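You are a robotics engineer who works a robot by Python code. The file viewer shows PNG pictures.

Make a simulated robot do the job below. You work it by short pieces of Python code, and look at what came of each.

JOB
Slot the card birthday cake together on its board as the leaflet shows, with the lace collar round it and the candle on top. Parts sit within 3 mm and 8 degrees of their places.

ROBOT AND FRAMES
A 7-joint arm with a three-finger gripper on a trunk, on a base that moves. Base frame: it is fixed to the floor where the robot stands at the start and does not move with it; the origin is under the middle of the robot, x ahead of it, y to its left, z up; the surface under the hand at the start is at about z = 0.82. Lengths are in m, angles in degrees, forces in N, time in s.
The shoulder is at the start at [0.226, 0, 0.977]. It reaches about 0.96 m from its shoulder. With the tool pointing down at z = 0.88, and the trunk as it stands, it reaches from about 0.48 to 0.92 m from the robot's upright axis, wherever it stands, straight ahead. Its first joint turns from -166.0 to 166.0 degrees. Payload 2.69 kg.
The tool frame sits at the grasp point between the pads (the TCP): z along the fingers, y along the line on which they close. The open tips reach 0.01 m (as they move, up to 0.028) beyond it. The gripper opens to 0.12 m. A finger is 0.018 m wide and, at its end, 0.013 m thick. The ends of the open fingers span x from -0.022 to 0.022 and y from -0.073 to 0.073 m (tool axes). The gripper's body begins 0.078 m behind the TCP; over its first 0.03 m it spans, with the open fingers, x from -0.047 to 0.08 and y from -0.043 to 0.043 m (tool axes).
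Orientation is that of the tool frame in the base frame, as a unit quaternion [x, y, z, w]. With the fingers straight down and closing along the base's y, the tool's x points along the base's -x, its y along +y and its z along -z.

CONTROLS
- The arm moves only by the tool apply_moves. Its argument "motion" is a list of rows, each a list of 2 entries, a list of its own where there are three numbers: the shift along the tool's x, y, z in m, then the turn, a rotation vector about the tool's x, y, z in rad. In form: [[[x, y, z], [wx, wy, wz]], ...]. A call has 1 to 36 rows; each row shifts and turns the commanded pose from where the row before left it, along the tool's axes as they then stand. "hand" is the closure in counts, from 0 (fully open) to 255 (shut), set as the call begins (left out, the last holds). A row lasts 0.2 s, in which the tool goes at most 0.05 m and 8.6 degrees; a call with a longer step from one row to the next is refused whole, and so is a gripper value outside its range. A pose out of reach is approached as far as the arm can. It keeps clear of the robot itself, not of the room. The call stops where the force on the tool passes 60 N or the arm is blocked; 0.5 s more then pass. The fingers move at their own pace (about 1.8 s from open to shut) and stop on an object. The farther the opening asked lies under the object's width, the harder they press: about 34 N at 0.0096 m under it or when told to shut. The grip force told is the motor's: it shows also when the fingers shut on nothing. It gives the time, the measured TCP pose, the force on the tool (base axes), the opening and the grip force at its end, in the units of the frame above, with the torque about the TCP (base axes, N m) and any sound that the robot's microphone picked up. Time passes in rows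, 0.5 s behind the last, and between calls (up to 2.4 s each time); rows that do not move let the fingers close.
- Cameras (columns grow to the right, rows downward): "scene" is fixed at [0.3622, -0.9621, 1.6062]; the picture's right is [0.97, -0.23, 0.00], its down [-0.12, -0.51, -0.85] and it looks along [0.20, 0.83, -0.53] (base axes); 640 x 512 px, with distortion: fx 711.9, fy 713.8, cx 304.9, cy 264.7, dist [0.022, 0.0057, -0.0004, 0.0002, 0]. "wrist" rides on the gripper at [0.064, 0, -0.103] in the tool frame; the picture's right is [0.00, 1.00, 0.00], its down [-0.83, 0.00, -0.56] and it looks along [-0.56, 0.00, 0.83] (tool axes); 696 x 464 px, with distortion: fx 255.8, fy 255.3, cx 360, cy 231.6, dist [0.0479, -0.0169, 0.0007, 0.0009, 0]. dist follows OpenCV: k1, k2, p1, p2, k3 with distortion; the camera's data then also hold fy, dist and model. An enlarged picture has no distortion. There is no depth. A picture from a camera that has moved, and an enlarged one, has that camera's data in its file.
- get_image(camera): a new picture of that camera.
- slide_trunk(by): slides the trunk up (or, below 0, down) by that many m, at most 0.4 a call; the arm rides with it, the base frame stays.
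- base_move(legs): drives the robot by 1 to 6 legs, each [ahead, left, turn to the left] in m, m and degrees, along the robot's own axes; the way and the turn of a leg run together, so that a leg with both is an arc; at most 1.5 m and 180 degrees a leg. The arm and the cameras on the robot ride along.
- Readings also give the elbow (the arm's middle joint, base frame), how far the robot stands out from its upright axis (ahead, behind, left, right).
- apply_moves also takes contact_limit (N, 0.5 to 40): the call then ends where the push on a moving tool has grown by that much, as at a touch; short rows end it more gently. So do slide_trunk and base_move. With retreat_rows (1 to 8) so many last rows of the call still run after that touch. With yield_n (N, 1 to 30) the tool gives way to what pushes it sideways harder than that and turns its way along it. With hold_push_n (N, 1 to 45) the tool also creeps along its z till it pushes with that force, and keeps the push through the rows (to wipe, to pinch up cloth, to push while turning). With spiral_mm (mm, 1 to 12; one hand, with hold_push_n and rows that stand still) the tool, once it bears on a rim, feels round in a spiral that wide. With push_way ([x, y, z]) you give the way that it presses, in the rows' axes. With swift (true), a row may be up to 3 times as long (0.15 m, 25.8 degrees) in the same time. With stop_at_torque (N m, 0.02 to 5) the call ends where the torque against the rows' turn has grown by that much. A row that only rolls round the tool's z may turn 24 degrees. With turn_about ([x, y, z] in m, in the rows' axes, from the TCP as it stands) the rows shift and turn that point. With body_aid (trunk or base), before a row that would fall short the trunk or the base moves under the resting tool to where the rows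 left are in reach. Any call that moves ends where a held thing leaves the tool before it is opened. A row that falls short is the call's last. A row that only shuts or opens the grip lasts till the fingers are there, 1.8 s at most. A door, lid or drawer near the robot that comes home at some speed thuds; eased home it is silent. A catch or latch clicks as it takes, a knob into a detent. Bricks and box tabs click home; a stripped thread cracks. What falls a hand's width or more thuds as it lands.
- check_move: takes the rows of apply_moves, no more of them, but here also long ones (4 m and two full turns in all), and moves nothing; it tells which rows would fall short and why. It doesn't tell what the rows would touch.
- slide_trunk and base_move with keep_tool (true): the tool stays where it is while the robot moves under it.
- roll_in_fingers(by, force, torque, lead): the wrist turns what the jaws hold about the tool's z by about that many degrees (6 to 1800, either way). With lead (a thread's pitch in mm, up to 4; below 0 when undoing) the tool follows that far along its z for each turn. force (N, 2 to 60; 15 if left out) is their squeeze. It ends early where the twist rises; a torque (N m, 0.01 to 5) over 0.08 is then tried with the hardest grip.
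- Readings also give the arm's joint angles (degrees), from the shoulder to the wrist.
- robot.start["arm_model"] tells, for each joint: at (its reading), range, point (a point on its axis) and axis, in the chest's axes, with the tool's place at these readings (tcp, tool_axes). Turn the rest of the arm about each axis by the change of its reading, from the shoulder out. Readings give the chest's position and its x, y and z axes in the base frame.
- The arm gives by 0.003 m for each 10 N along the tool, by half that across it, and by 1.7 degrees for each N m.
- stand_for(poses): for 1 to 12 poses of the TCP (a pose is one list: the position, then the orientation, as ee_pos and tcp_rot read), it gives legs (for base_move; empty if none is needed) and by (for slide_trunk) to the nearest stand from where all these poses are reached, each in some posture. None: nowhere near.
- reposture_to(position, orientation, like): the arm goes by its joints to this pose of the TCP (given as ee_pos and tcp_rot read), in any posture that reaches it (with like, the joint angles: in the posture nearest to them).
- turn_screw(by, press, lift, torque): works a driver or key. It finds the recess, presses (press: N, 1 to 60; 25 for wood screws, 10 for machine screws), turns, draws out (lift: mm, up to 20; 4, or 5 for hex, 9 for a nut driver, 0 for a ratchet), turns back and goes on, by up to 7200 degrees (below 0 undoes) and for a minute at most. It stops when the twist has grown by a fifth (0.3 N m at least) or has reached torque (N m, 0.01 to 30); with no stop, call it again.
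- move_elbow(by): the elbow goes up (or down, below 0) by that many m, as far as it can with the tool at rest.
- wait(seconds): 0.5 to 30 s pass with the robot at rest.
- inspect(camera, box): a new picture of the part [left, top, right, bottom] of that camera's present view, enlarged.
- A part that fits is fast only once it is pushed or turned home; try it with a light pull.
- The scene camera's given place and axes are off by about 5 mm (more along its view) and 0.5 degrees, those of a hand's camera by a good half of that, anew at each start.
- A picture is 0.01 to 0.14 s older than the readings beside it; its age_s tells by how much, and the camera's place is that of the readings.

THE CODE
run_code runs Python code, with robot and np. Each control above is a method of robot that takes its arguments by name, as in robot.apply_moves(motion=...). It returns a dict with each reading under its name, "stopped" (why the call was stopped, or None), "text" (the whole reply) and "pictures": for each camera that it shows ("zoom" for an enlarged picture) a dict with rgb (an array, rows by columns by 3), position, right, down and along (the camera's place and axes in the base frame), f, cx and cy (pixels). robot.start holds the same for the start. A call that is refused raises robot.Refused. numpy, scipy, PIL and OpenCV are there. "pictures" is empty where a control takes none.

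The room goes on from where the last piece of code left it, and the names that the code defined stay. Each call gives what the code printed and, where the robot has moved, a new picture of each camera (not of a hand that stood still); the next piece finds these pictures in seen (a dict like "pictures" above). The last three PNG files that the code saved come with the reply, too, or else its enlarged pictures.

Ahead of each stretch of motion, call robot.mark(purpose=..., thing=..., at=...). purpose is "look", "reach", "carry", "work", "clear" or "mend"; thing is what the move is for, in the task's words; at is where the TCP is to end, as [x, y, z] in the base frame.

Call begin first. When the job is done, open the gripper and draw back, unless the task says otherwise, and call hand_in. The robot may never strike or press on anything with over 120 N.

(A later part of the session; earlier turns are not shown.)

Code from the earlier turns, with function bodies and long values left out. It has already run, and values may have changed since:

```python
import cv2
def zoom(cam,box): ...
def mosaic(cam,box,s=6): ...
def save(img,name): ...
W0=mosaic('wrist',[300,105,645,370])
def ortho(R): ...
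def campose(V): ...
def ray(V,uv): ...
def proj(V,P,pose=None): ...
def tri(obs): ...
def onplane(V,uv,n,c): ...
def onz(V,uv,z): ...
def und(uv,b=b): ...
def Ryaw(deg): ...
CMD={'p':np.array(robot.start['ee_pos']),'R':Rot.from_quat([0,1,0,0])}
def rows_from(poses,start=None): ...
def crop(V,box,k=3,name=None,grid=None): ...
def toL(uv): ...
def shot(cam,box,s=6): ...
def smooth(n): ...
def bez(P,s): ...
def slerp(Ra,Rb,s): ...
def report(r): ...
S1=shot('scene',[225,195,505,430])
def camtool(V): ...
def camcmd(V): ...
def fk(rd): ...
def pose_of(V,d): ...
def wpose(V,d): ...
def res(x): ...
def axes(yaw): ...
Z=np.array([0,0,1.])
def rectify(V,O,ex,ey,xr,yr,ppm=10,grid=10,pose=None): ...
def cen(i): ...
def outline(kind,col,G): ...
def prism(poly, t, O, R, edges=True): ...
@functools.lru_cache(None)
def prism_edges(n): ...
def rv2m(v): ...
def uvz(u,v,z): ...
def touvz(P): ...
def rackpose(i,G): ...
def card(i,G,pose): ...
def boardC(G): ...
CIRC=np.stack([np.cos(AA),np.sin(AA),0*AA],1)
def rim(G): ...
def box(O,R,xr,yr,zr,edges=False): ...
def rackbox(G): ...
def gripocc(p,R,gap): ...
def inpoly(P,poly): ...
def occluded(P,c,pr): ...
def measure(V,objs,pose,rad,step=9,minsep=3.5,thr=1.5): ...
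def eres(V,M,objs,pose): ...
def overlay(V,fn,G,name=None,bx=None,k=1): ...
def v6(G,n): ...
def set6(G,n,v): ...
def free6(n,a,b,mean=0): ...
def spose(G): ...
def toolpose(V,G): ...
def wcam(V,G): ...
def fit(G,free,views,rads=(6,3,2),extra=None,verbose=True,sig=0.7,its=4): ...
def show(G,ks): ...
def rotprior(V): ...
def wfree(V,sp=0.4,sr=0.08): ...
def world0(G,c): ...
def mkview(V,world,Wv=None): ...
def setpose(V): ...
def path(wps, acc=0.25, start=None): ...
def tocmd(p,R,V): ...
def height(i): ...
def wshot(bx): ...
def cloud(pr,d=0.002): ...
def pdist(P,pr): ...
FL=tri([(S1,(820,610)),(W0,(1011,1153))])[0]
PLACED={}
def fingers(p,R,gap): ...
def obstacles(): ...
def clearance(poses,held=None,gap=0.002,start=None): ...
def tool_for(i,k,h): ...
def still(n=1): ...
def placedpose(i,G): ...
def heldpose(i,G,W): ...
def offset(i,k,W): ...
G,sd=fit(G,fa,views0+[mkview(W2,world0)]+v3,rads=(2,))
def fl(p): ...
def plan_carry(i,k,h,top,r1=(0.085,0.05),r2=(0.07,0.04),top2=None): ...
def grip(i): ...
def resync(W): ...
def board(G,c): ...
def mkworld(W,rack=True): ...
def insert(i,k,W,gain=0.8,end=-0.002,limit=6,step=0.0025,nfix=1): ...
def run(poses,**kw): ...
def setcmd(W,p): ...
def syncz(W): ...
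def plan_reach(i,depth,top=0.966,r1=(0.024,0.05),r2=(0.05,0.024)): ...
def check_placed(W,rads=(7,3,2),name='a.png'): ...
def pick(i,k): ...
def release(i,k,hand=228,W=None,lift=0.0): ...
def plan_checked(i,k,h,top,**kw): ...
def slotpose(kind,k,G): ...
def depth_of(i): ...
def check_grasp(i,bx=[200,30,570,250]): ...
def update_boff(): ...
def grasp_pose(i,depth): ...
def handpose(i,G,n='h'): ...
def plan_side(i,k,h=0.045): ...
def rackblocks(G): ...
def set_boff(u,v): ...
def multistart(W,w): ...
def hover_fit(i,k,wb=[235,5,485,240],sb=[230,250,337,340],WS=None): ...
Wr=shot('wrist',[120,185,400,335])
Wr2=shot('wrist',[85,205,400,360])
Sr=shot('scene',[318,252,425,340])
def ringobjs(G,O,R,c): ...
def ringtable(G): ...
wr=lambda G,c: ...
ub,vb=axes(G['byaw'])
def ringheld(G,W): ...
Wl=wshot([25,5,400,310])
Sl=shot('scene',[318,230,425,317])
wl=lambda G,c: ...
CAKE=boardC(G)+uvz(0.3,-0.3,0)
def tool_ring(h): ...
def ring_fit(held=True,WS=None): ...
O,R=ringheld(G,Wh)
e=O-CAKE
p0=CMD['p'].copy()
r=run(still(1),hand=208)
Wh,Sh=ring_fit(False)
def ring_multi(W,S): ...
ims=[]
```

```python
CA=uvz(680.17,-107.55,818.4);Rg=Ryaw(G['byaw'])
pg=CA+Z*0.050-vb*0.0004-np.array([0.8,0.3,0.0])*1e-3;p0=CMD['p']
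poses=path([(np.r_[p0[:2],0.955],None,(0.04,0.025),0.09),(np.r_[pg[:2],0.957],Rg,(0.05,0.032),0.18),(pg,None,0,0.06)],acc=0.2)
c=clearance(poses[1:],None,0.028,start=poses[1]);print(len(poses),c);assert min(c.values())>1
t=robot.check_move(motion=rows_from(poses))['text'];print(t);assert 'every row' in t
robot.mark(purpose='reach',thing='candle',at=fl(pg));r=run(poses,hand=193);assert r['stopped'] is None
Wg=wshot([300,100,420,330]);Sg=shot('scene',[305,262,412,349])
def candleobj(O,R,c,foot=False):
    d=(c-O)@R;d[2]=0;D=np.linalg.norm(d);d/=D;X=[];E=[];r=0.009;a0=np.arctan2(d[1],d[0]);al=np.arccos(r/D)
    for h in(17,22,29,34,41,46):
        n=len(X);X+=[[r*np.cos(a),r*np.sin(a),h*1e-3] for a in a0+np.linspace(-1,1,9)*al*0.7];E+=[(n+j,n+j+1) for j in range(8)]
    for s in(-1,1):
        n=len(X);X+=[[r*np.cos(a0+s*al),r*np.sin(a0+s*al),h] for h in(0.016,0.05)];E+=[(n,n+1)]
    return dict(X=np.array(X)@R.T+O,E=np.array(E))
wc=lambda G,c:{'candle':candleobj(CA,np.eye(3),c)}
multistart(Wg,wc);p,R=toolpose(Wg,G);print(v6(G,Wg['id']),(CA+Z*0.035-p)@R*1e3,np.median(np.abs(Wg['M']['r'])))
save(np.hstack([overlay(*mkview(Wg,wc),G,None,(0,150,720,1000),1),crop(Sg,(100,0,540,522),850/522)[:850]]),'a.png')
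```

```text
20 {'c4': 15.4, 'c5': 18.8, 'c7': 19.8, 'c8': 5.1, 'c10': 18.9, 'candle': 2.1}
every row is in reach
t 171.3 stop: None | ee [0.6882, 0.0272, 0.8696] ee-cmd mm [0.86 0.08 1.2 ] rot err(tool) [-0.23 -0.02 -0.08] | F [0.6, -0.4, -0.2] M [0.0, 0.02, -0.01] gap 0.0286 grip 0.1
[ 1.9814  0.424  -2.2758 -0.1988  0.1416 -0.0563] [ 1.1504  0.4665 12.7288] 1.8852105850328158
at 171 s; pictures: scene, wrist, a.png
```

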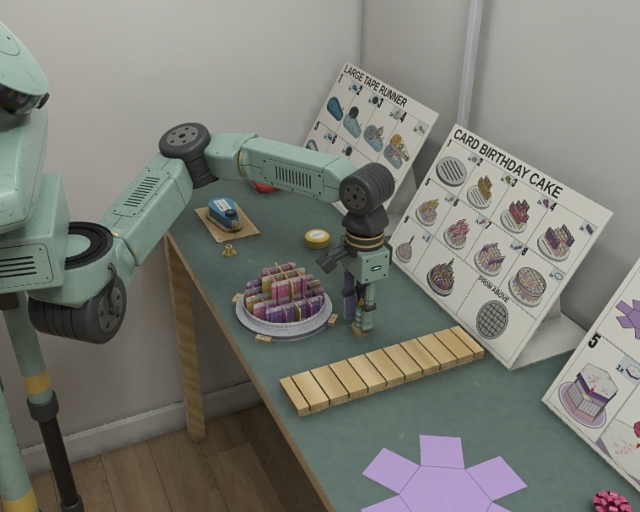

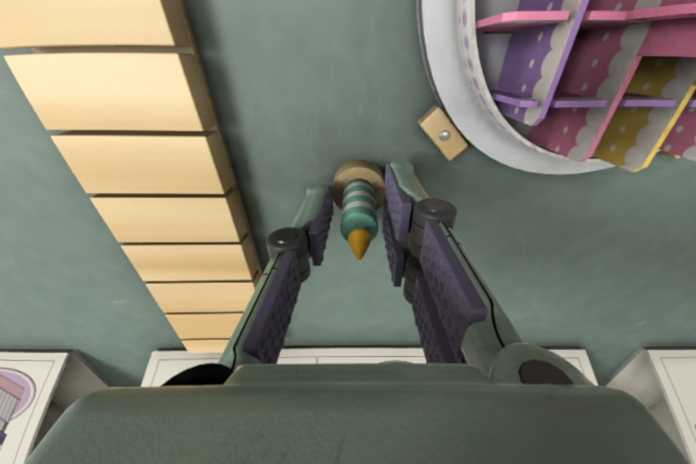

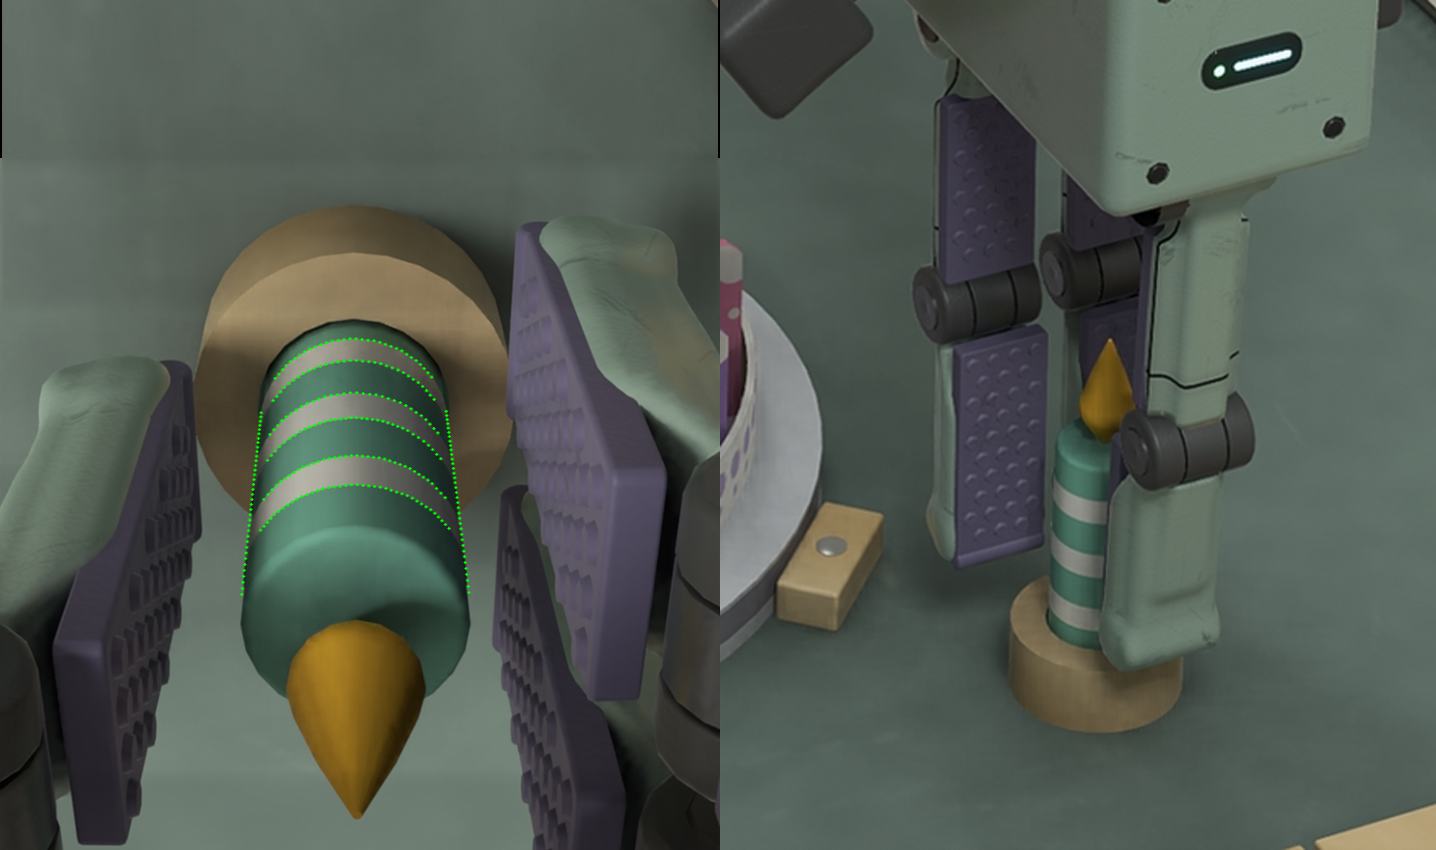

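```python
Wg2=shot('wrist',[400,0,696,200]);Wg2['id']=Wg['id'];multistart(Wg2,mkworld(Wg,False));print(v6(G,Wg['id']),np.median(np.abs(Wg2['M']['r'])))
G.update(cr=9.0,crs=9.15,ch0=17.0,ch1=22.0,cu=680.17,cv=-107.55)
def candleobj(G,O,R,c):
    d=(c-O)@R;d[2]=0;D=np.linalg.norm(d);d/=D;X=[];E=[];r=G['crs']*1e-3;a0=np.arctan2(d[1],d[0]);al=np.arccos(r/D)
    for h in [G[k]+12*j for j in range(3) for k in('ch0','ch1')]:
        n=len(X);X+=[[r*np.cos(a),r*np.sin(a),h*1e-3] for a in a0+np.linspace(-1,1,13 if D<.3 else 5)*al*0.7];E+=[(j,j+1) for j in range(n,len(X)-1)]
    r=G['cr']*1e-3
    for s in(-1,1):
        n=len(X);X+=[[r*np.cos(a0+s*al),r*np.sin(a0+s*al),h] for h in(0.016,0.05)];E+=[(n,n+1)]
    return dict(X=np.array(X)@R.T+O,E=np.array(E))
wc=lambda G,c:{'candle':candleobj(G,uvz(G['cu'],G['cv'],818.4),np.eye(3),c)}
f={k:(None,.5) for k in 'cr crs ch0 ch1 cu cv'.split()}
g,sd=fit(G,f,[mkview(Wg,wc),mkview(W0,wc),mkview(Wr2,wc),mkview(Sr,wc,Wr2)],rads=(6,4,3));show(g,f);G.update(g)
CA=uvz(G['cu'],G['cv'],818.4);p,R=toolpose(Wg,G);oc=(CA-p)@R*1e3;print('candle in tool',oc);assert abs(oc[0])<1.2 and abs(oc[1]-.4)<1.2
r=run(still(1),hand=231);assert 0.014<r['finger_gap']<0.0195
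robot.mark(purpose='carry',thing='candle',at=fl(CAKE+Z*0.113))
p0=CMD['p'].copy();r=run([(p0+Z*d*1e-3,CMD['R']) for d in(1.5,5,10,15,20,24)],contact_limit=8)
Wl=wshot([302,130,418,275]);Sl=shot('scene',[310,262,417,349])
save(np.hstack([Wl['rgb'],crop(Sl,(200,190,420,440),870/250)[:870]]),'a.png')
```

```text
[ 1.2748  0.4601 -0.1685 -0.1091 -0.036  -0.0216] 1.1860543187081019
Traceback (most recent call last):
  File "code75", line 14, in <module>
    g,sd=fit(G,f,[mkview(Wg,wc),mkview(W0,wc),mkview(Wr2,wc),mkview(Sr,wc,Wr2)],rads=(6,4,3));show(g,f);G.update(g)
         ~~~^^^^^^^^^^^^^^^^^^^^^^^^^^^^^^^^^^^^^^^^^^^^^^^^^^^^^^^^^^^^^^^^^^^^^^^^^^^^^^^^^
  File "code15", line 5, in fit
    Ms=[measure(V,*fn(G),rad) for V,fn in views];x=np.array([G[k] for k in ks],float);w0=np.concatenate([M['w'] for M in Ms]);ne=len(w0);c=max(0.4,rad/4)
        ~~~~~~~^^^^^^^^^^^^^^
  File "code14", line 92, in measure
    g=(q[:,None]+N[:,None]*ss[None,:,None]+T[:,None]*w).astype(np.float32);prof=prof+cv2.remap(V['sm'],g[...,0],g[...,1],cv2.INTER_CUBIC)/5
                                                                                     ~~~~~~~~~^^^^^^^^^^^^^^^^^^^^^^^^^^^^^^^^^^^^^^^^^^^
cv2.error: OpenCV(4.12.0) /io/opencv/modules/imgproc/src/imgwarp.cpp:1703: error: (-215:Assertion failed) !_map1.empty() in function 'remap'
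at 171 s; pictures: 1058_zoom.png, 1059_zoom.png, 1060_zoom.png
```

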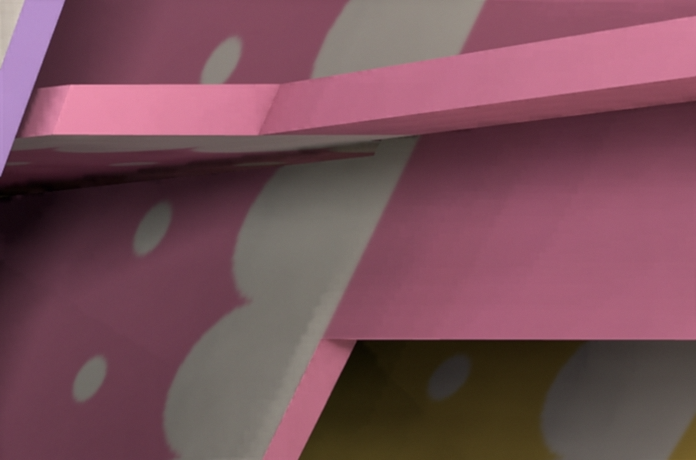

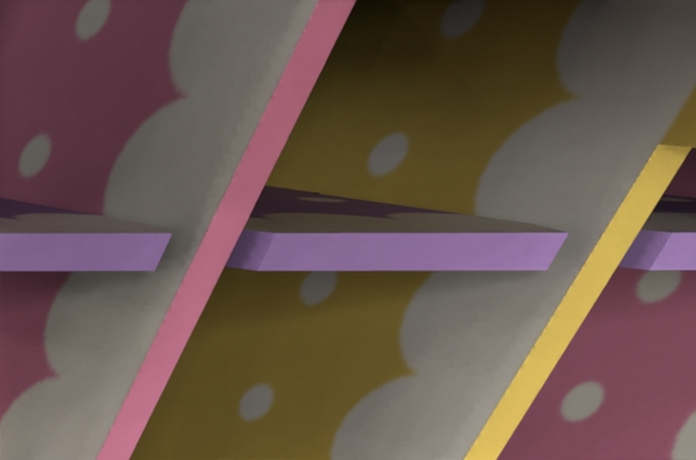

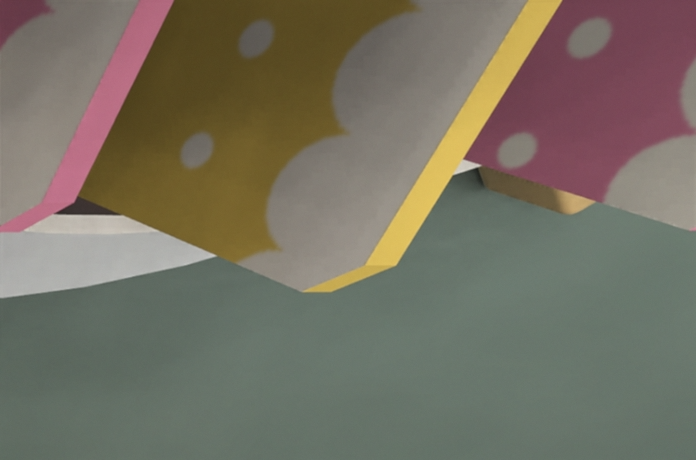

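```python
def bare(V,world):
    c=(spose(G) if V['cam']=='scene' else wcam(V,G))[0]
    return V,lambda g:(world(g,c),spose(g) if V['cam']=='scene' else wcam(V,g))
v=mkview(Wg2,mkworld(Wg,False))
g,sd=fit(G,wfree(Wg,2,.3),[v],rads=(16,10,6,4,3));G.update(g);print(v6(G,Wg['id']))
g,sd=fit(G,f,[bare(V,wc) for V in(Wg,W0,Wr2,Sr)],rads=(8,6,4,3));show(g,f);G.update(g)
CA=uvz(G['cu'],G['cv'],818.4);p,R=toolpose(Wg,G);oc=(CA-p)@R*1e3;print('candle in tool',oc)
overlay(*v,G,'a.png',None,0.4);
```

```text
wrist 1478 of 1626 med 0.26 c1:162/0.56 c3:321/0.22 c6:173/0.15 c7:22/0.33 c9:252/0.27 c10:371/0.18 rim:177/0.62
[ 1.2746  0.4601 -0.1677 -0.1086 -0.0361 -0.0215]
wrist 114 of 114 med 0.34 candle:114/0.34
wrist 55 of 55 med 0.6 candle:55/0.60
wrist 118 of 118 med 0.29 candle:118/0.29
scene 44 of 44 med 0.71 candle:44/0.71
cr=9.07 crs=9.00 ch0=17.81 ch1=22.86 cu=680.12 cv=-107.42
candle in tool [ 0.5743  0.3756 49.8327]
at 171 s; pictures: a.png
```

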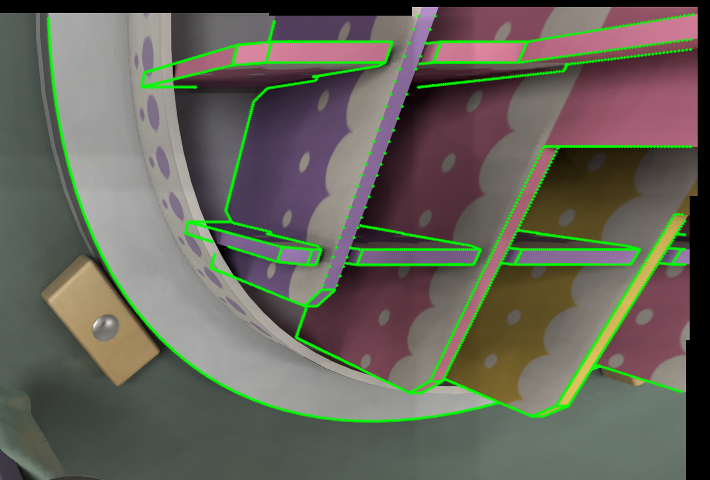

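```python
r=run(still(1),hand=231);assert 0.014<r['finger_gap']<0.0195
robot.mark(purpose='carry',thing='candle',at=fl(CAKE+Z*0.113))
p0=CMD['p'].copy();r=run([(p0+Z*d*1e-3,CMD['R']) for d in(1.5,5,10,15,20,24)],contact_limit=8)
Wl=wshot([302,130,418,275]);Sl=shot('scene',[310,262,417,349])
save(np.hstack([Wl['rgb'],crop(Sl,(200,190,420,440),870/250)[:870]]),'a.png')
```

```text
t 172.1 stop: None | ee [0.6882, 0.0272, 0.8696] ee-cmd mm [0.86 0.08 1.2 ] rot err(tool) [-0.23 -0.02 -0.08] | F [-0.8, 0.0, 0.0] M [0.0, -0.01, 0.04] gap 0.0174 grip 17.2
t 173.7 stop: None | ee [0.6873, 0.0285, 0.8926] ee-cmd mm [-0.04  1.38  0.2 ] rot err(tool) [-0.23 -0.02 -0.08] | F [0.4, 1.2, 0.1] M [-0.03, 0.0, 0.0] gap 0.0174 grip 17.9
at 174 s; pictures: scene, wrist, a.png
```

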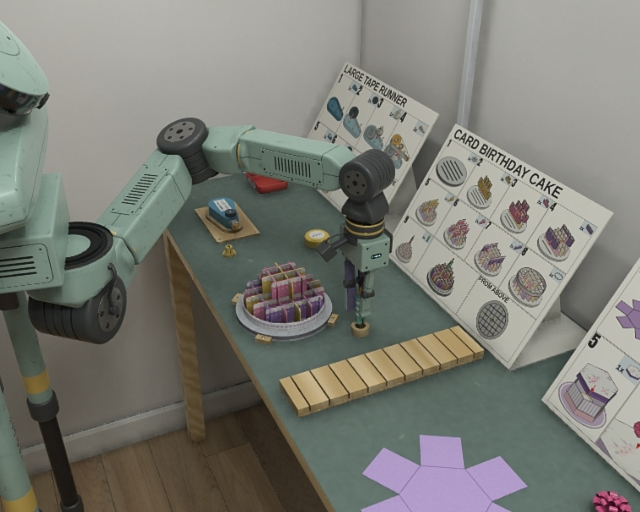

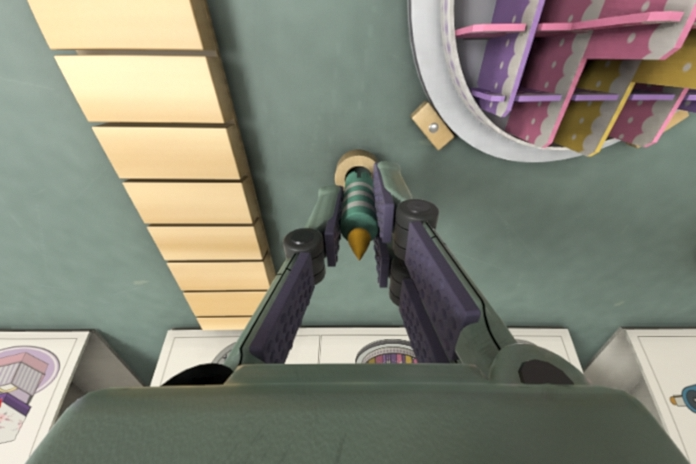

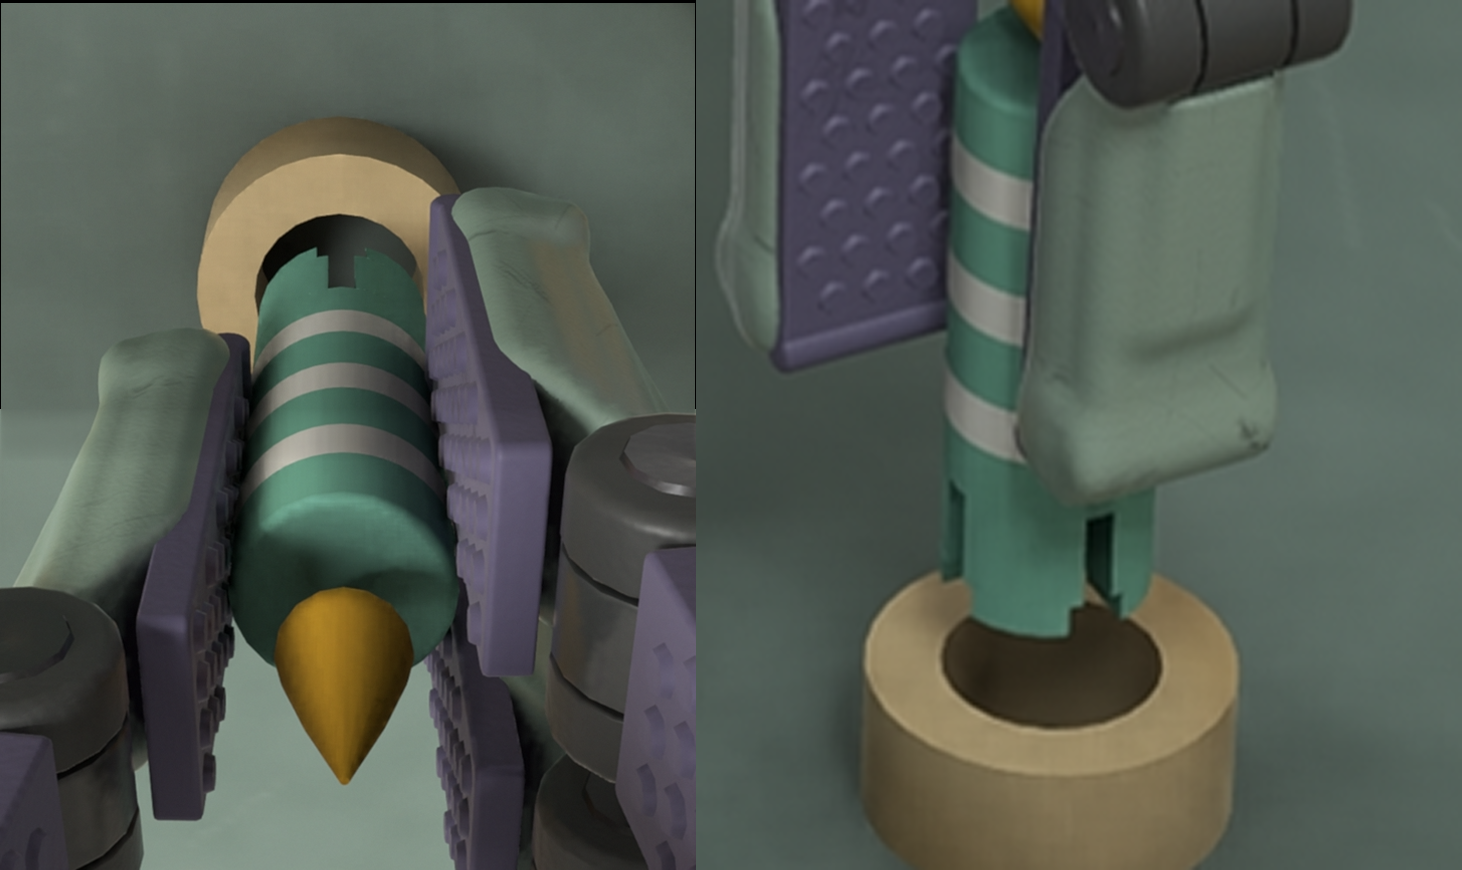

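```python
G.update(cs=1.45,cm=2.7,cmh=2.5,csd=10.0,cb=0.0)
def candle2(G,O,R,c,scene):
    o=candleobj(G,O,R,c);X=[];E=[];r=G['cr'];s,m,mh,sd,b=[G[k] for k in('cs','cm','cmh','csd','cb')]
    for ang in([180,270] if scene else[180]):
        a=np.radians(ang);e1=np.array([np.cos(a),np.sin(a),0]);e2=np.array([-np.sin(a),np.cos(a),0]);n=len(X)
        P=[(-6,b),(-4.4,b),(-m,b),(-m,mh),(-s,mh),(-s,sd),(s,sd),(s,mh),(m,mh),(m,b),(4.4,b),(6,b)]
        X+=[(e1*np.sqrt(r*r-t*t)+e2*t+Z*h)*1e-3 for t,h in P];E+=[(j,j+1) for j in range(n,len(X)-1)]
    return dict(X=np.vstack([o['X'],np.array(X)@R.T+O]),E=np.vstack([o['E'][:-2] if not scene else o['E'],np.array(E)+len(o['X'])]))
RC=Ryaw(0).as_matrix().T
set6(G,'hc_',[0,0.3,49.8,0,0,0])
def candleheld(G,W):
    p,R=toolpose(W,G);d=v6(G,'hc_');return p+R@d[:3]*1e-3,R@rv2m(d[3:])@RC
def crossing():
    Oa,Ra=placedpose(8,G);Ob,Rb=placedpose(6,G);a=Oa+Ra[:,1]*0.07;b=Ob+Rb[:,1]*0.07
    xy=np.linalg.solve([Ra[:2,2],Rb[:2,2]],[Ra[:2,2]@a[:2],Rb[:2,2]@b[:2]]);return np.r_[xy,boardC(G)[2]+G['h2']*1e-3]
X0=crossing();print(touvz(X0-boardC(G)))
Rh=Ryaw(G['byaw']);ph=X0+Z*0.005-Rh.apply(v6(G,'hc_')[:3]*1e-3)-np.array([0.7,0.3,0])*1e-3;p0=CMD['p']
poses=path([(np.r_[p0[:2],0.98],None,(0.06,0.03),0.1),(np.r_[ph[:2],0.98],Rh,(0.035,0.012),0.15),(ph,None,0,0.03)],acc=0.18)
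c=clearance(poses,CIRC[::5]*0.009+[0,0,0.05],gap=0.018);print(len(poses),c);assert min(c.values())>4
r=run(poses+poses[-1:]*2);assert r['stopped'] is None
def candle_fit(WS=None,shape=False):
    W,S=WS or(wshot([255,5,465,275]),shot('scene',[230,235,337,340]));w0=mkworld(W,False);multistart(W,w0)
    def mk(scene):
        def w(G,c):
            o=w0(G,c);O,R=candleheld(G,W);o['candle']=candle2(G,O,R,c,scene);o['cocc']=prism(CIRC[::10,:2]*0.0082,0.053,O+R[:,2]*0.0265,R,False);return o
        return w
    vs=[mkview(W,mk(False)),mkview(S,mk(True),W)];f=wfree(W,2,.3);f.update(free6('hc_',.4,.3,None));f['hc_5']=(None,2);f.update(bu=(None,.15),bv=(None,.15),byaw=(None,.15))
    if shape: f.update({k:(None,.3) for k in('cs','cm','cmh','csd')})
    for j in PLACED: f.update(free6('p%d_'%j,.1,.1,None));f['p%d_3'%j]=(None,.5)
    g,sd=fit(G,f,vs,rads=(6,4,3,2),its=2);G.update(g);O,R=candleheld(G,W)
    if shape: show(G,('cs','cm','cmh','csd'))
    print('tool err',v6(G,W['id']).round(2),'in hand',v6(G,'hc_').round(2),'\nfoot vs crossing uvz',touvz(O-crossing()).round(2),'tilt',np.degrees(touvz(R[:,2])[:2]/1e3).round(2),'yaw',round(np.degrees(np.arctan2(R[1,0],R[0,0]))-G['byaw'],2),'crossing vs board',touvz(crossing()-boardC(G)).round(2))
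    q=proj(W,O,wcam(W,G)).astype(int);s=proj(S,O,spose(G)).astype(int)
    save(np.hstack([overlay(*vs[0],G,None,(q[0]-150,q[1]-200,q[0]+150,q[1]+160),2),crop(W,(q[0]-150,q[1]-200,q[0]+150,q[1]+160),2),crop(S,(s[0]-80,s[1]-100,s[0]+80,s[1]+80),4)]),'a.png');return W,S
Wh,Sh=candle_fit(shape=True)
```

```text
[ 0.1861 -0.3085 75.0789]
16 {'c5': 14.3, 'c6': 4.8, 'c7': 15.3, 'c8': 4.7, 'c9': 14.5, 'c10': 15.7, 'candle': -4.6}
Traceback (most recent call last):
  File "code78", line 20, in <module>
    c=clearance(poses,CIRC[::5]*0.009+[0,0,0.05],gap=0.018);print(len(poses),c);assert min(c.values())>4
                                                                                       ^^^^^^^^^^^^^^^^^
AssertionError
at 174 s; pictures: none, as the robot has not moved
```

```python
r=run(poses+poses[-1:]*2);assert r['stopped'] is None
def candle_fit(WS=None,shape=False):
    W,S=WS or(wshot([255,5,465,275]),shot('scene',[230,235,337,340]));w0=mkworld(W,False);multistart(W,w0)
    def mk(scene):
        def w(G,c):
            o=w0(G,c);O,R=candleheld(G,W);o['candle']=candle2(G,O,R,c,scene);o['cocc']=prism(CIRC[::10,:2]*0.0082,0.053,O+R[:,2]*0.0265,R,False);return o
        return w
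    vs=[mkview(W,mk(False)),mkview(S,mk(True),W)];f=wfree(W,2,.3);f.update(free6('hc_',.4,.3,None));f['hc_5']=(None,2);f.update(bu=(None,.15),bv=(None,.15),byaw=(None,.15))
    if shape: f.update({k:(None,.3) for k in('cs','cm','cmh','csd')})
    for j in PLACED: f.update(free6('p%d_'%j,.1,.1,None));f['p%d_3'%j]=(None,.5)
    g,sd=fit(G,f,vs,rads=(6,4,3,2),its=2);G.update(g);O,R=candleheld(G,W)
    if shape: show(G,('cs','cm','cmh','csd'))
    print('tool err',v6(G,W['id']).round(2),'in hand',v6(G,'hc_').round(2),'\nfoot vs crossing uvz',touvz(O-crossing()).round(2),'tilt',np.degrees(touvz(R[:,2])[:2]/1e3).round(2),'yaw',round(np.degrees(np.arctan2(R[1,0],R[0,0]))-G['byaw'],2),'crossing vs board',touvz(crossing()-boardC(G)).round(2))
    q=proj(W,O,wcam(W,G)).astype(int);s=proj(S,O,spose(G)).astype(int)
    save(np.hstack([overlay(*vs[0],G,None,(q[0]-150,q[1]-200,q[0]+150,q[1]+160),2),crop(W,(q[0]-150,q[1]-200,q[0]+150,q[1]+160),2),crop(S,(s[0]-80,s[1]-100,s[0]+80,s[1]+80),4)]),'a.png');return W,S
Wh,Sh=candle_fit(shape=True)
```

```text
t 177.4 stop: None | ee [0.5684, 0.1194, 0.9623] ee-cmd mm [ 1.45 -0.31  2.05] rot err(tool) [-0.23 -0.02 -0.08] | F [0.4, -0.5, -0.1] M [0.0, -0.01, 0.04] gap 0.0174 grip 17.4
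wrist 2163 of 2206 med 0.13 c1:186/0.09 c2:229/0.10 c3:3/1.06 c4:144/0.08 c5:306/0.10 c6:139/0.26 c7:181/0.13 c8:220/0.10 c9:215/0.11 c10:82/0.15 board:108/0.26 rim:265/0.23 candle:85/0.20
scene 906 of 1081 med 0.09 c1:126/0.06 c2:67/0.09 c3:50/0.08 c4:20/0.03 c5:98/0.16 c6:103/0.10 c7:63/0.07 c8:89/0.10 c9:133/0.08 c10:84/0.08 board:10/1.11 rim:49/0.22 candle:14/0.24
cs=1.27 cm=2.53 cmh=2.63 csd=10.00
tool err [ 0.98 -0.02  0.41 -0.17  0.02  0.01] in hand [ 0.31  0.48 49.87  0.07 -0.45 -0.42] 
foot vs crossing uvz [-0.15 -0.06  5.34] tilt [-0.43 -0.1 ] yaw 0.46 crossing vs board [ 0.24 -0.3  75.08]
at 177 s; pictures: scene, wrist, a.png
```

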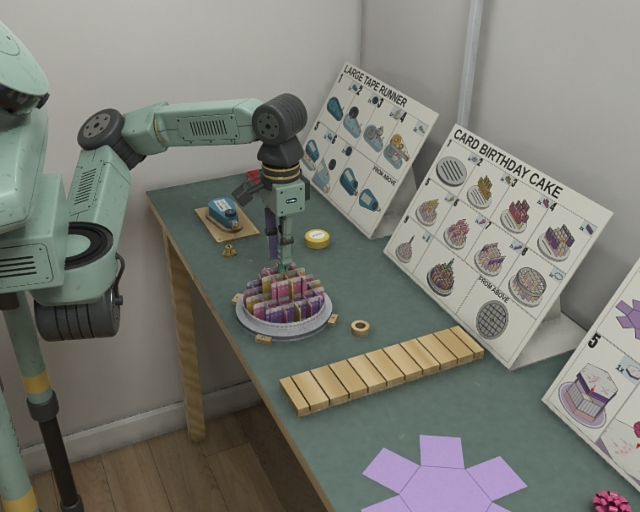

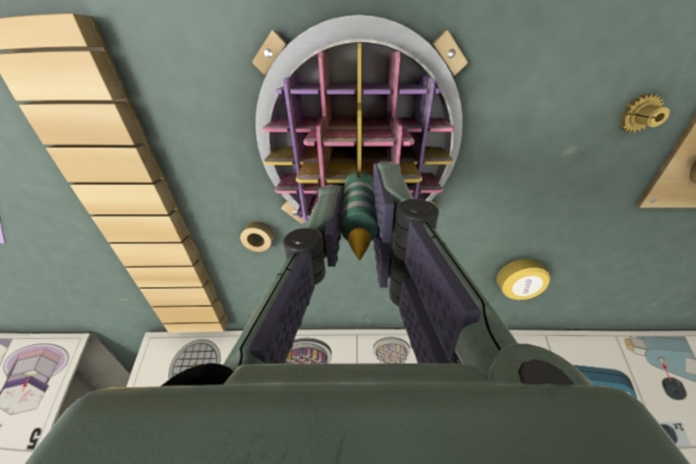

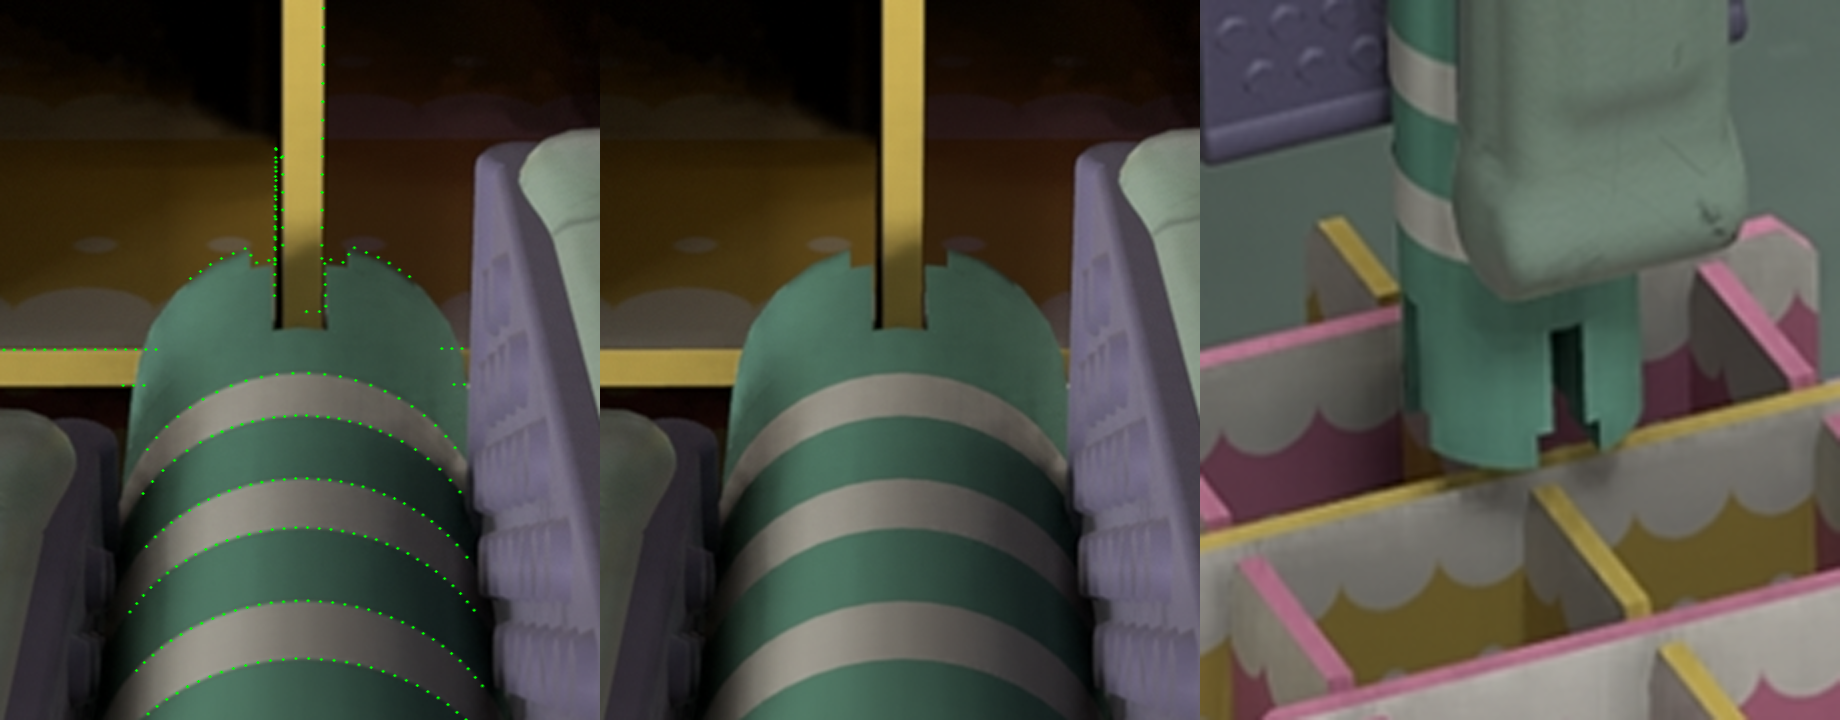

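```python
G.update(csd=12.0,cb=0.8,cmh=3.3);set6(G,'hc_',[0.5,0.48,49.87,0.07,-0.1,-0.2])
Wh,Sh=candle_fit((Wh,Sh),shape=True)
O,R=candleheld(G,Wh);e=O-crossing();D=e[2]+G['csd']*1e-3+0.0015;e[2]=0;print(D,e)
assert np.linalg.norm(e)<0.001
robot.mark(purpose='work',thing='candle',at=fl(CMD['p']-Z*(D-0.0015)))
p0=CMD['p'].copy();n=10
r=run([(p0-0.6*e*min(1,j/2)-Z*D*j/n,CMD['R']) for j in range(1,n+1)],contact_limit=6);print(r['text'])
Wh,Sh=candle_fit()
```

```text
wrist 2159 of 2202 med 0.13 c1:186/0.08 c2:229/0.10 c3:3/0.90 c4:144/0.08 c5:306/0.10 c6:139/0.25 c7:181/0.14 c8:220/0.10 c9:213/0.12 c10:82/0.15 board:108/0.20 rim:265/0.23 candle:83/0.20
scene 904 of 1079 med 0.09 c1:126/0.06 c2:67/0.11 c3:50/0.08 c4:20/0.04 c5:98/0.16 c6:103/0.10 c7:63/0.06 c8:89/0.10 c9:133/0.08 c10:84/0.08 board:10/1.15 rim:49/0.24 candle:12/0.33
cs=1.26 cm=2.58 cmh=3.37 csd=12.18
tool err [ 0.99 -0.06  0.42 -0.18  0.03  0.  ] in hand [ 0.35  0.48 49.88  0.08 -0.39 -0.2 ] 
foot vs crossing uvz [-0.19 -0.08  5.34] tilt [-0.36 -0.1 ] yaw 0.26 crossing vs board [ 0.26 -0.33 75.08]
0.01901972113737216 [-0.0002 -0.0001  0.    ]
t 179.7 stop: None | ee [0.5681, 0.1203, 0.9441] ee-cmd mm [1.05 0.53 2.87] rot err(tool) [-0.23 -0.02 -0.08] | F [0.4, 0.7, 1.8] M [-0.01, -0.01, 0.01] gap 0.0174 grip 17.1
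time_s: 179.7
ee_pos: [0.5681, 0.1203, 0.9441]
tcp_rot: [-0.099, 0.995, 0.002, 0.0]
contact_force: [0.4, 0.7, 1.8]
moment: [-0.01, -0.01, 0.01]
finger_gap: 0.0174
grasp_force: 17.1
joint angles: [-84.0, 105.8, 65.1, 121.2, 63.2, 101.9, 125.2]
elbow: [0.2959, 0.3359, 1.0892]
joints allow a turn about the tool's z of: [50.0, -30.0]
trunk travel left (down, up): [-0.554, 0.059]
robot x, y, heading: [0.0019, -0.0015, 0.3]
stands out: [0.619, 0.306, 0.411, 0.306]
chest position: [0.1256, 0.0007, 0.977]
chest axes: [[1.0, 0.0, 0.0001], [0.0, 1.0, 0.0], [-0.0001, 0.0, 1.0]]
wrist 2125 of 2180 med 0.13 c1:174/0.08 c2:247/0.11 c4:147/0.08 c5:366/0.12 c6:146/0.22 c7:190/0.11 c8:208/0.14 c9:225/0.11 c10:87/0.15 board:57/0.23 rim:197/0.29 candle:81/0.21
scene 857 of 1028 med 0.1 c1:126/0.06 c2:69/0.13 c3:50/0.09 c4:20/0.03 c5:98/0.16 c6:86/0.10 c7:51/0.09 c8:73/0.12 c9:133/0.08 c10:81/0.08 board:10/1.12 rim:49/0.22 candle:11/0.39
tool err [ 1.14 -0.29  1.85 -0.2   0.02  0.01] in hand [ 0.33  0.49 49.95  0.06 -0.38  0.59] 
foot vs crossing uvz [  0.03  -0.19 -12.32] tilt [-0.35 -0.13] yaw -0.55 crossing vs board [ 0.27 -0.4  75.08]
at 180 s; pictures: scene, wrist, a.png
```

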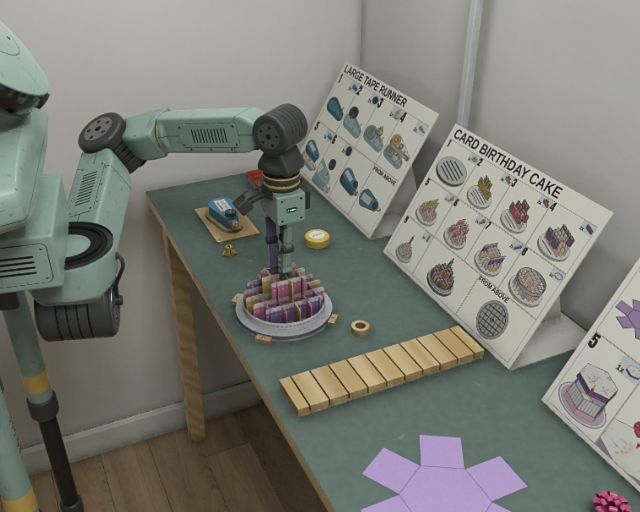

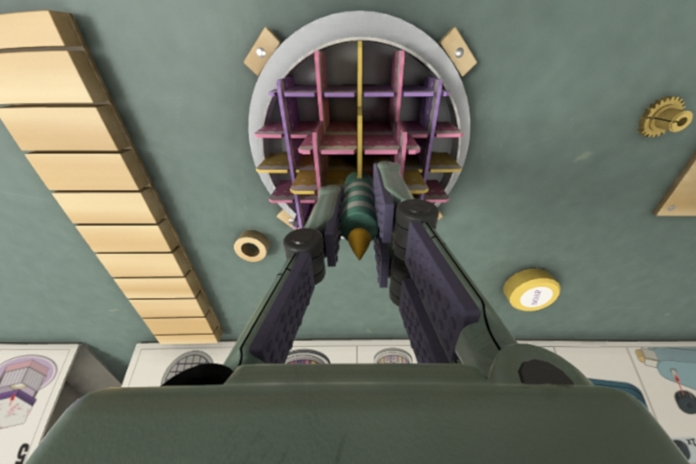

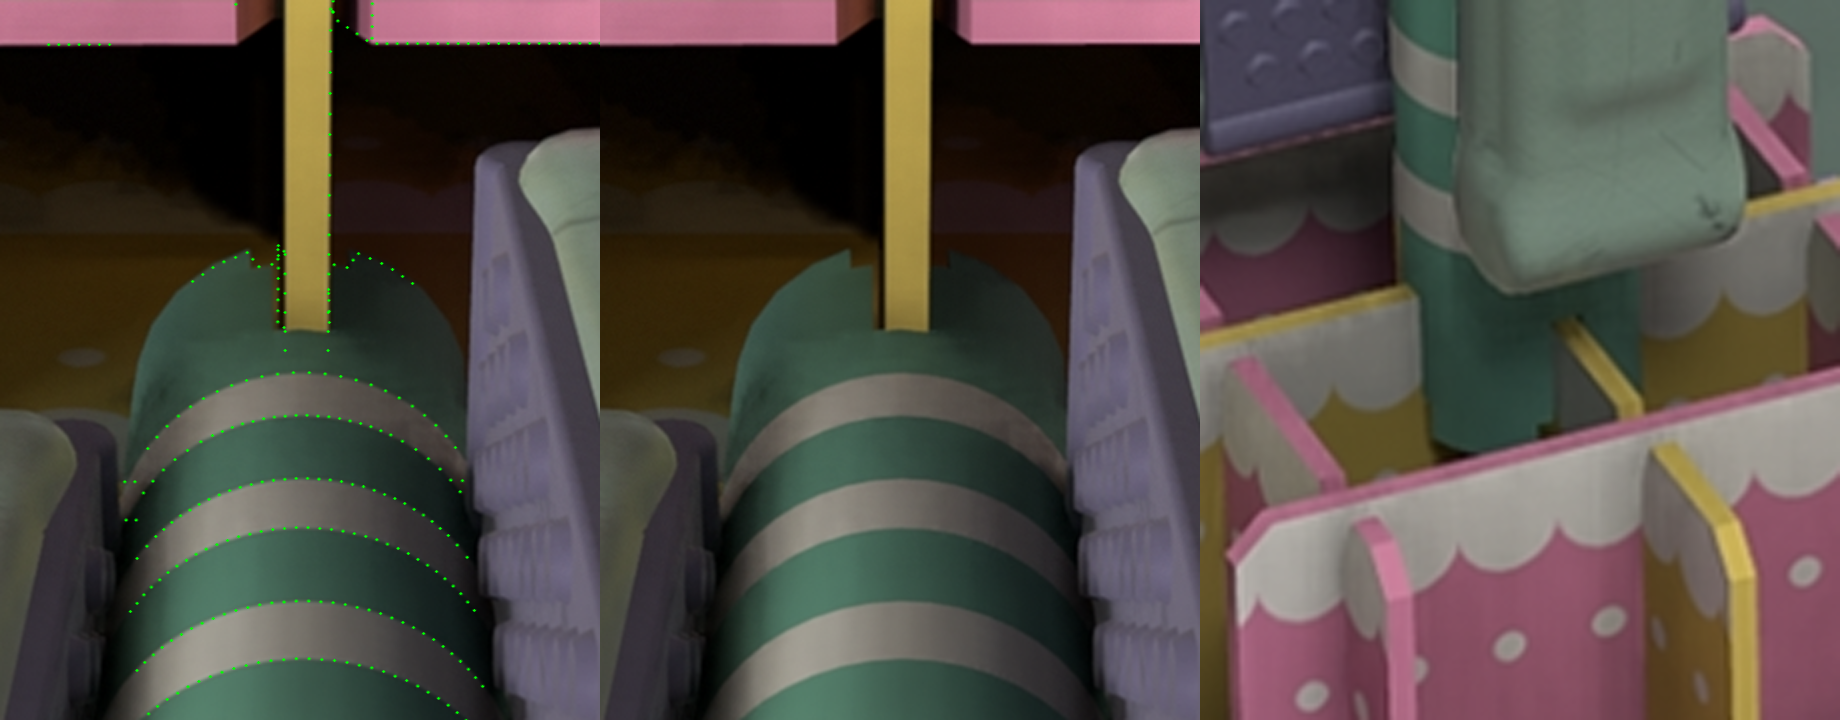

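```python
z0=r['ee_pos'][2];p0=CMD['p'].copy()
r=run([(p0-Z*0.0015,CMD['R'])]);assert r['contact_force'][2]>3
robot.mark(purpose='clear',thing='candle',at=fl(p0+Z*0.095-vb*0.10))
r=run(still(1),hand=165);assert r['finger_gap']>0.035
p0=CMD['p'].copy()
poses=path([(p0+Z*0.09,None,(0.03,0.04),0.09),(p0+Z*0.0965-vb*0.10,None,0,0.12)],acc=0.2)
t=robot.check_move(motion=rows_from(poses))['text'];print(t);assert 'every row' in t
r=run(poses,hand=0)
Wf,Sf=hover_fit(None,0,wb=[350,5,560,215],sb=[230,228,337,340])
ring_multi(Wf,Sf)
set6(G,'pc_',np.r_[touvz(crossing())-[0,0,12.3],0,0,0])
def wfin(G,c):
    d=v6(G,'pc_');return {'candle':candleobj(G,uvz(*d[:3]),rv2m(d[3:]),c)}
g,sd=fit(G,free6('pc_',.3,2,None),[bare(Wf,wfin),bare(Sf,wfin)],rads=(8,5,3));print('candle vs board',(v6(g,'pc_')-np.r_[touvz(boardC(G)),0,0,0]).round(2))
save(np.hstack([crop(Wf,(0,0,1260,1260),0.64)[:800],crop(Sf,(0,0,642,672),1.2)[:800]]),'a.png')
```

```text
t 179.9 stop: None | ee [0.5681, 0.1203, 0.944] ee-cmd mm [1.05 0.53 4.27] rot err(tool) [-0.22 -0.14 -0.08] | F [0.3, -0.1, 5.5] M [-0.03, 0.04, 0.0] gap 0.0174 grip 17.5
t 181.3 stop: None | ee [0.568, 0.1202, 0.9441] ee-cmd mm [0.95 0.43 4.37] rot err(tool) [-0.23 -0.02 -0.08] | F [-0.1, 0.4, -0.5] M [-0.02, 0.01, -0.01] gap 0.0422 grip 0.1
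every row is in reach
t 184.0 stop: None | ee [0.5877, 0.0215, 1.036] ee-cmd mm [ 1.21 -0.18 -0.23] rot err(tool) [-0.22 -0.14 -0.08] | F [0.0, -0.1, 1.1] M [0.01, 0.02, -0.03] gap 0.1201 grip 0.0
wrist 2262 of 2337 med 0.12 c1:203/0.07 c2:151/0.12 c3:101/0.13 c4:107/0.09 c5:221/0.14 c6:306/0.13 c7:192/0.10 c8:237/0.14 c9:290/0.12 c10:159/0.13 board:71/0.12 rim:224/0.17
scene 922 of 1099 med 0.09 c1:126/0.07 c2:67/0.07 c3:50/0.09 c4:20/0.02 c5:99/0.14 c6:105/0.08 c7:82/0.05 c8:91/0.12 c9:133/0.10 c10:90/0.09 board:10/1.30 rim:49/0.20
bu=579.95 bv=7.09 byaw=11.19
8 0 [-0.52  0.04  0.22  0.04  0.16  0.04]
10 1 [-0.49  0.06  0.23  0.02  0.16  0.02]
5 -1 [-0.56  0.06  0.2   0.07  0.16  0.02]
3 2 [-0.42  0.06  0.26  0.06  0.18  0.07]
2 -2 [-0.57  0.08  0.2   0.15  0.16  0.05]
6 0 [ 0.34  0.06 -0.21  0.08 -0.14 -0.02]
7 -1 [ 0.29  0.04 -0.32  0.06 -0.05 -0.01]
9 1 [ 0.44  0.04 -0.    0.06  0.02 -0.02]
1 2 [ 0.35  0.09 -0.7   0.85  0.05  0.  ]
4 -2 [ 0.21  0.05 -0.09  0.13 -0.19  0.02]
tool err [ 0.36 -0.18 -0.07 -0.29 -0.01 -0.1 ]
[352, 352, 155, 151, 148, 142, 133, 128, 100] collar vs board [ 0.69  0.94  0.07 -0.07  0.03  0.  ]
wrist 96 of 96 med 0.17 candle:96/0.17
scene 44 of 44 med 0.17 candle:44/0.17
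candle vs board [ 0.06 -0.67 62.94  0.05  0.08  0.  ]
at 184 s; pictures: scene, wrist, a.png
```

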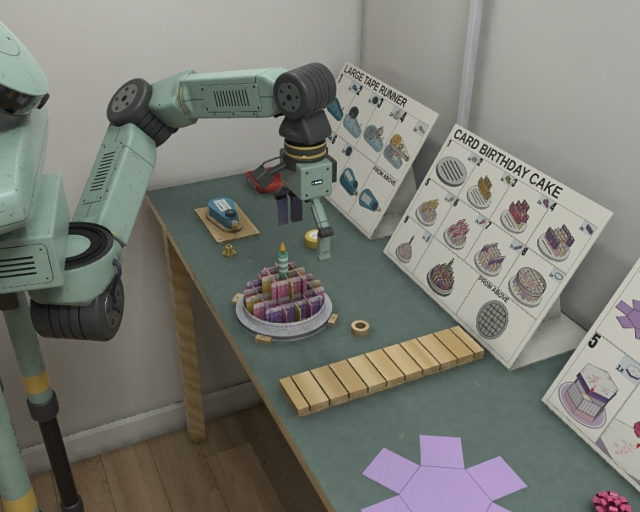

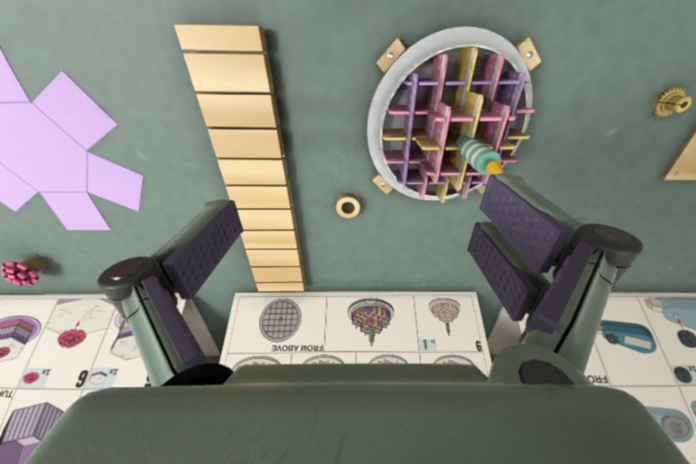

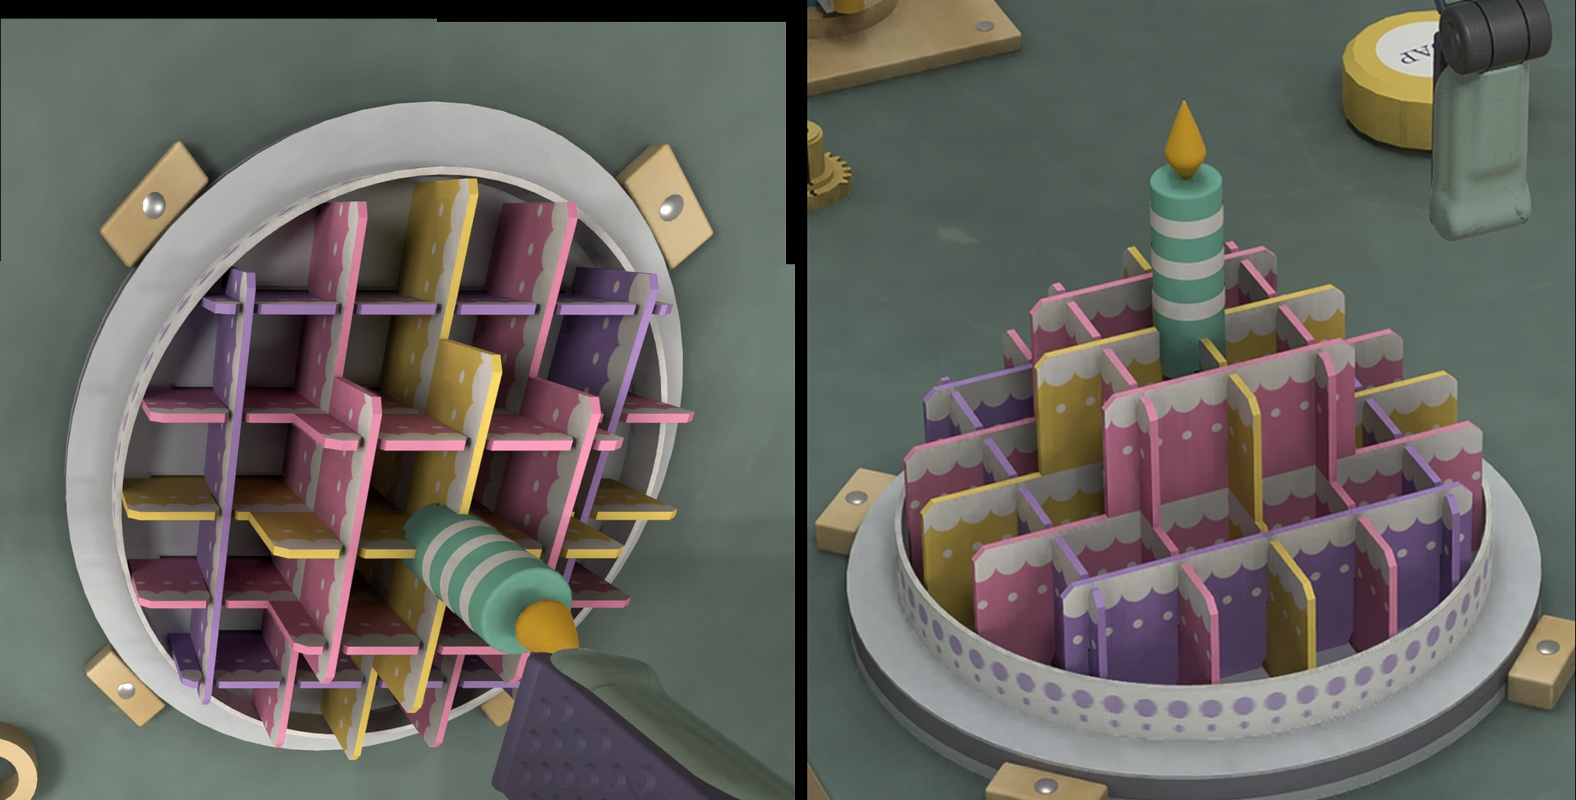

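```python
Lf=shot('wrist',[245,285,415,362]);save(cv2.resize(Lf['rgb'][::-1,::-1],None,fx=1.5,fy=1.5,interpolation=cv2.INTER_CUBIC),'a.png')
```

```text
at 184 s; pictures: a.png
```

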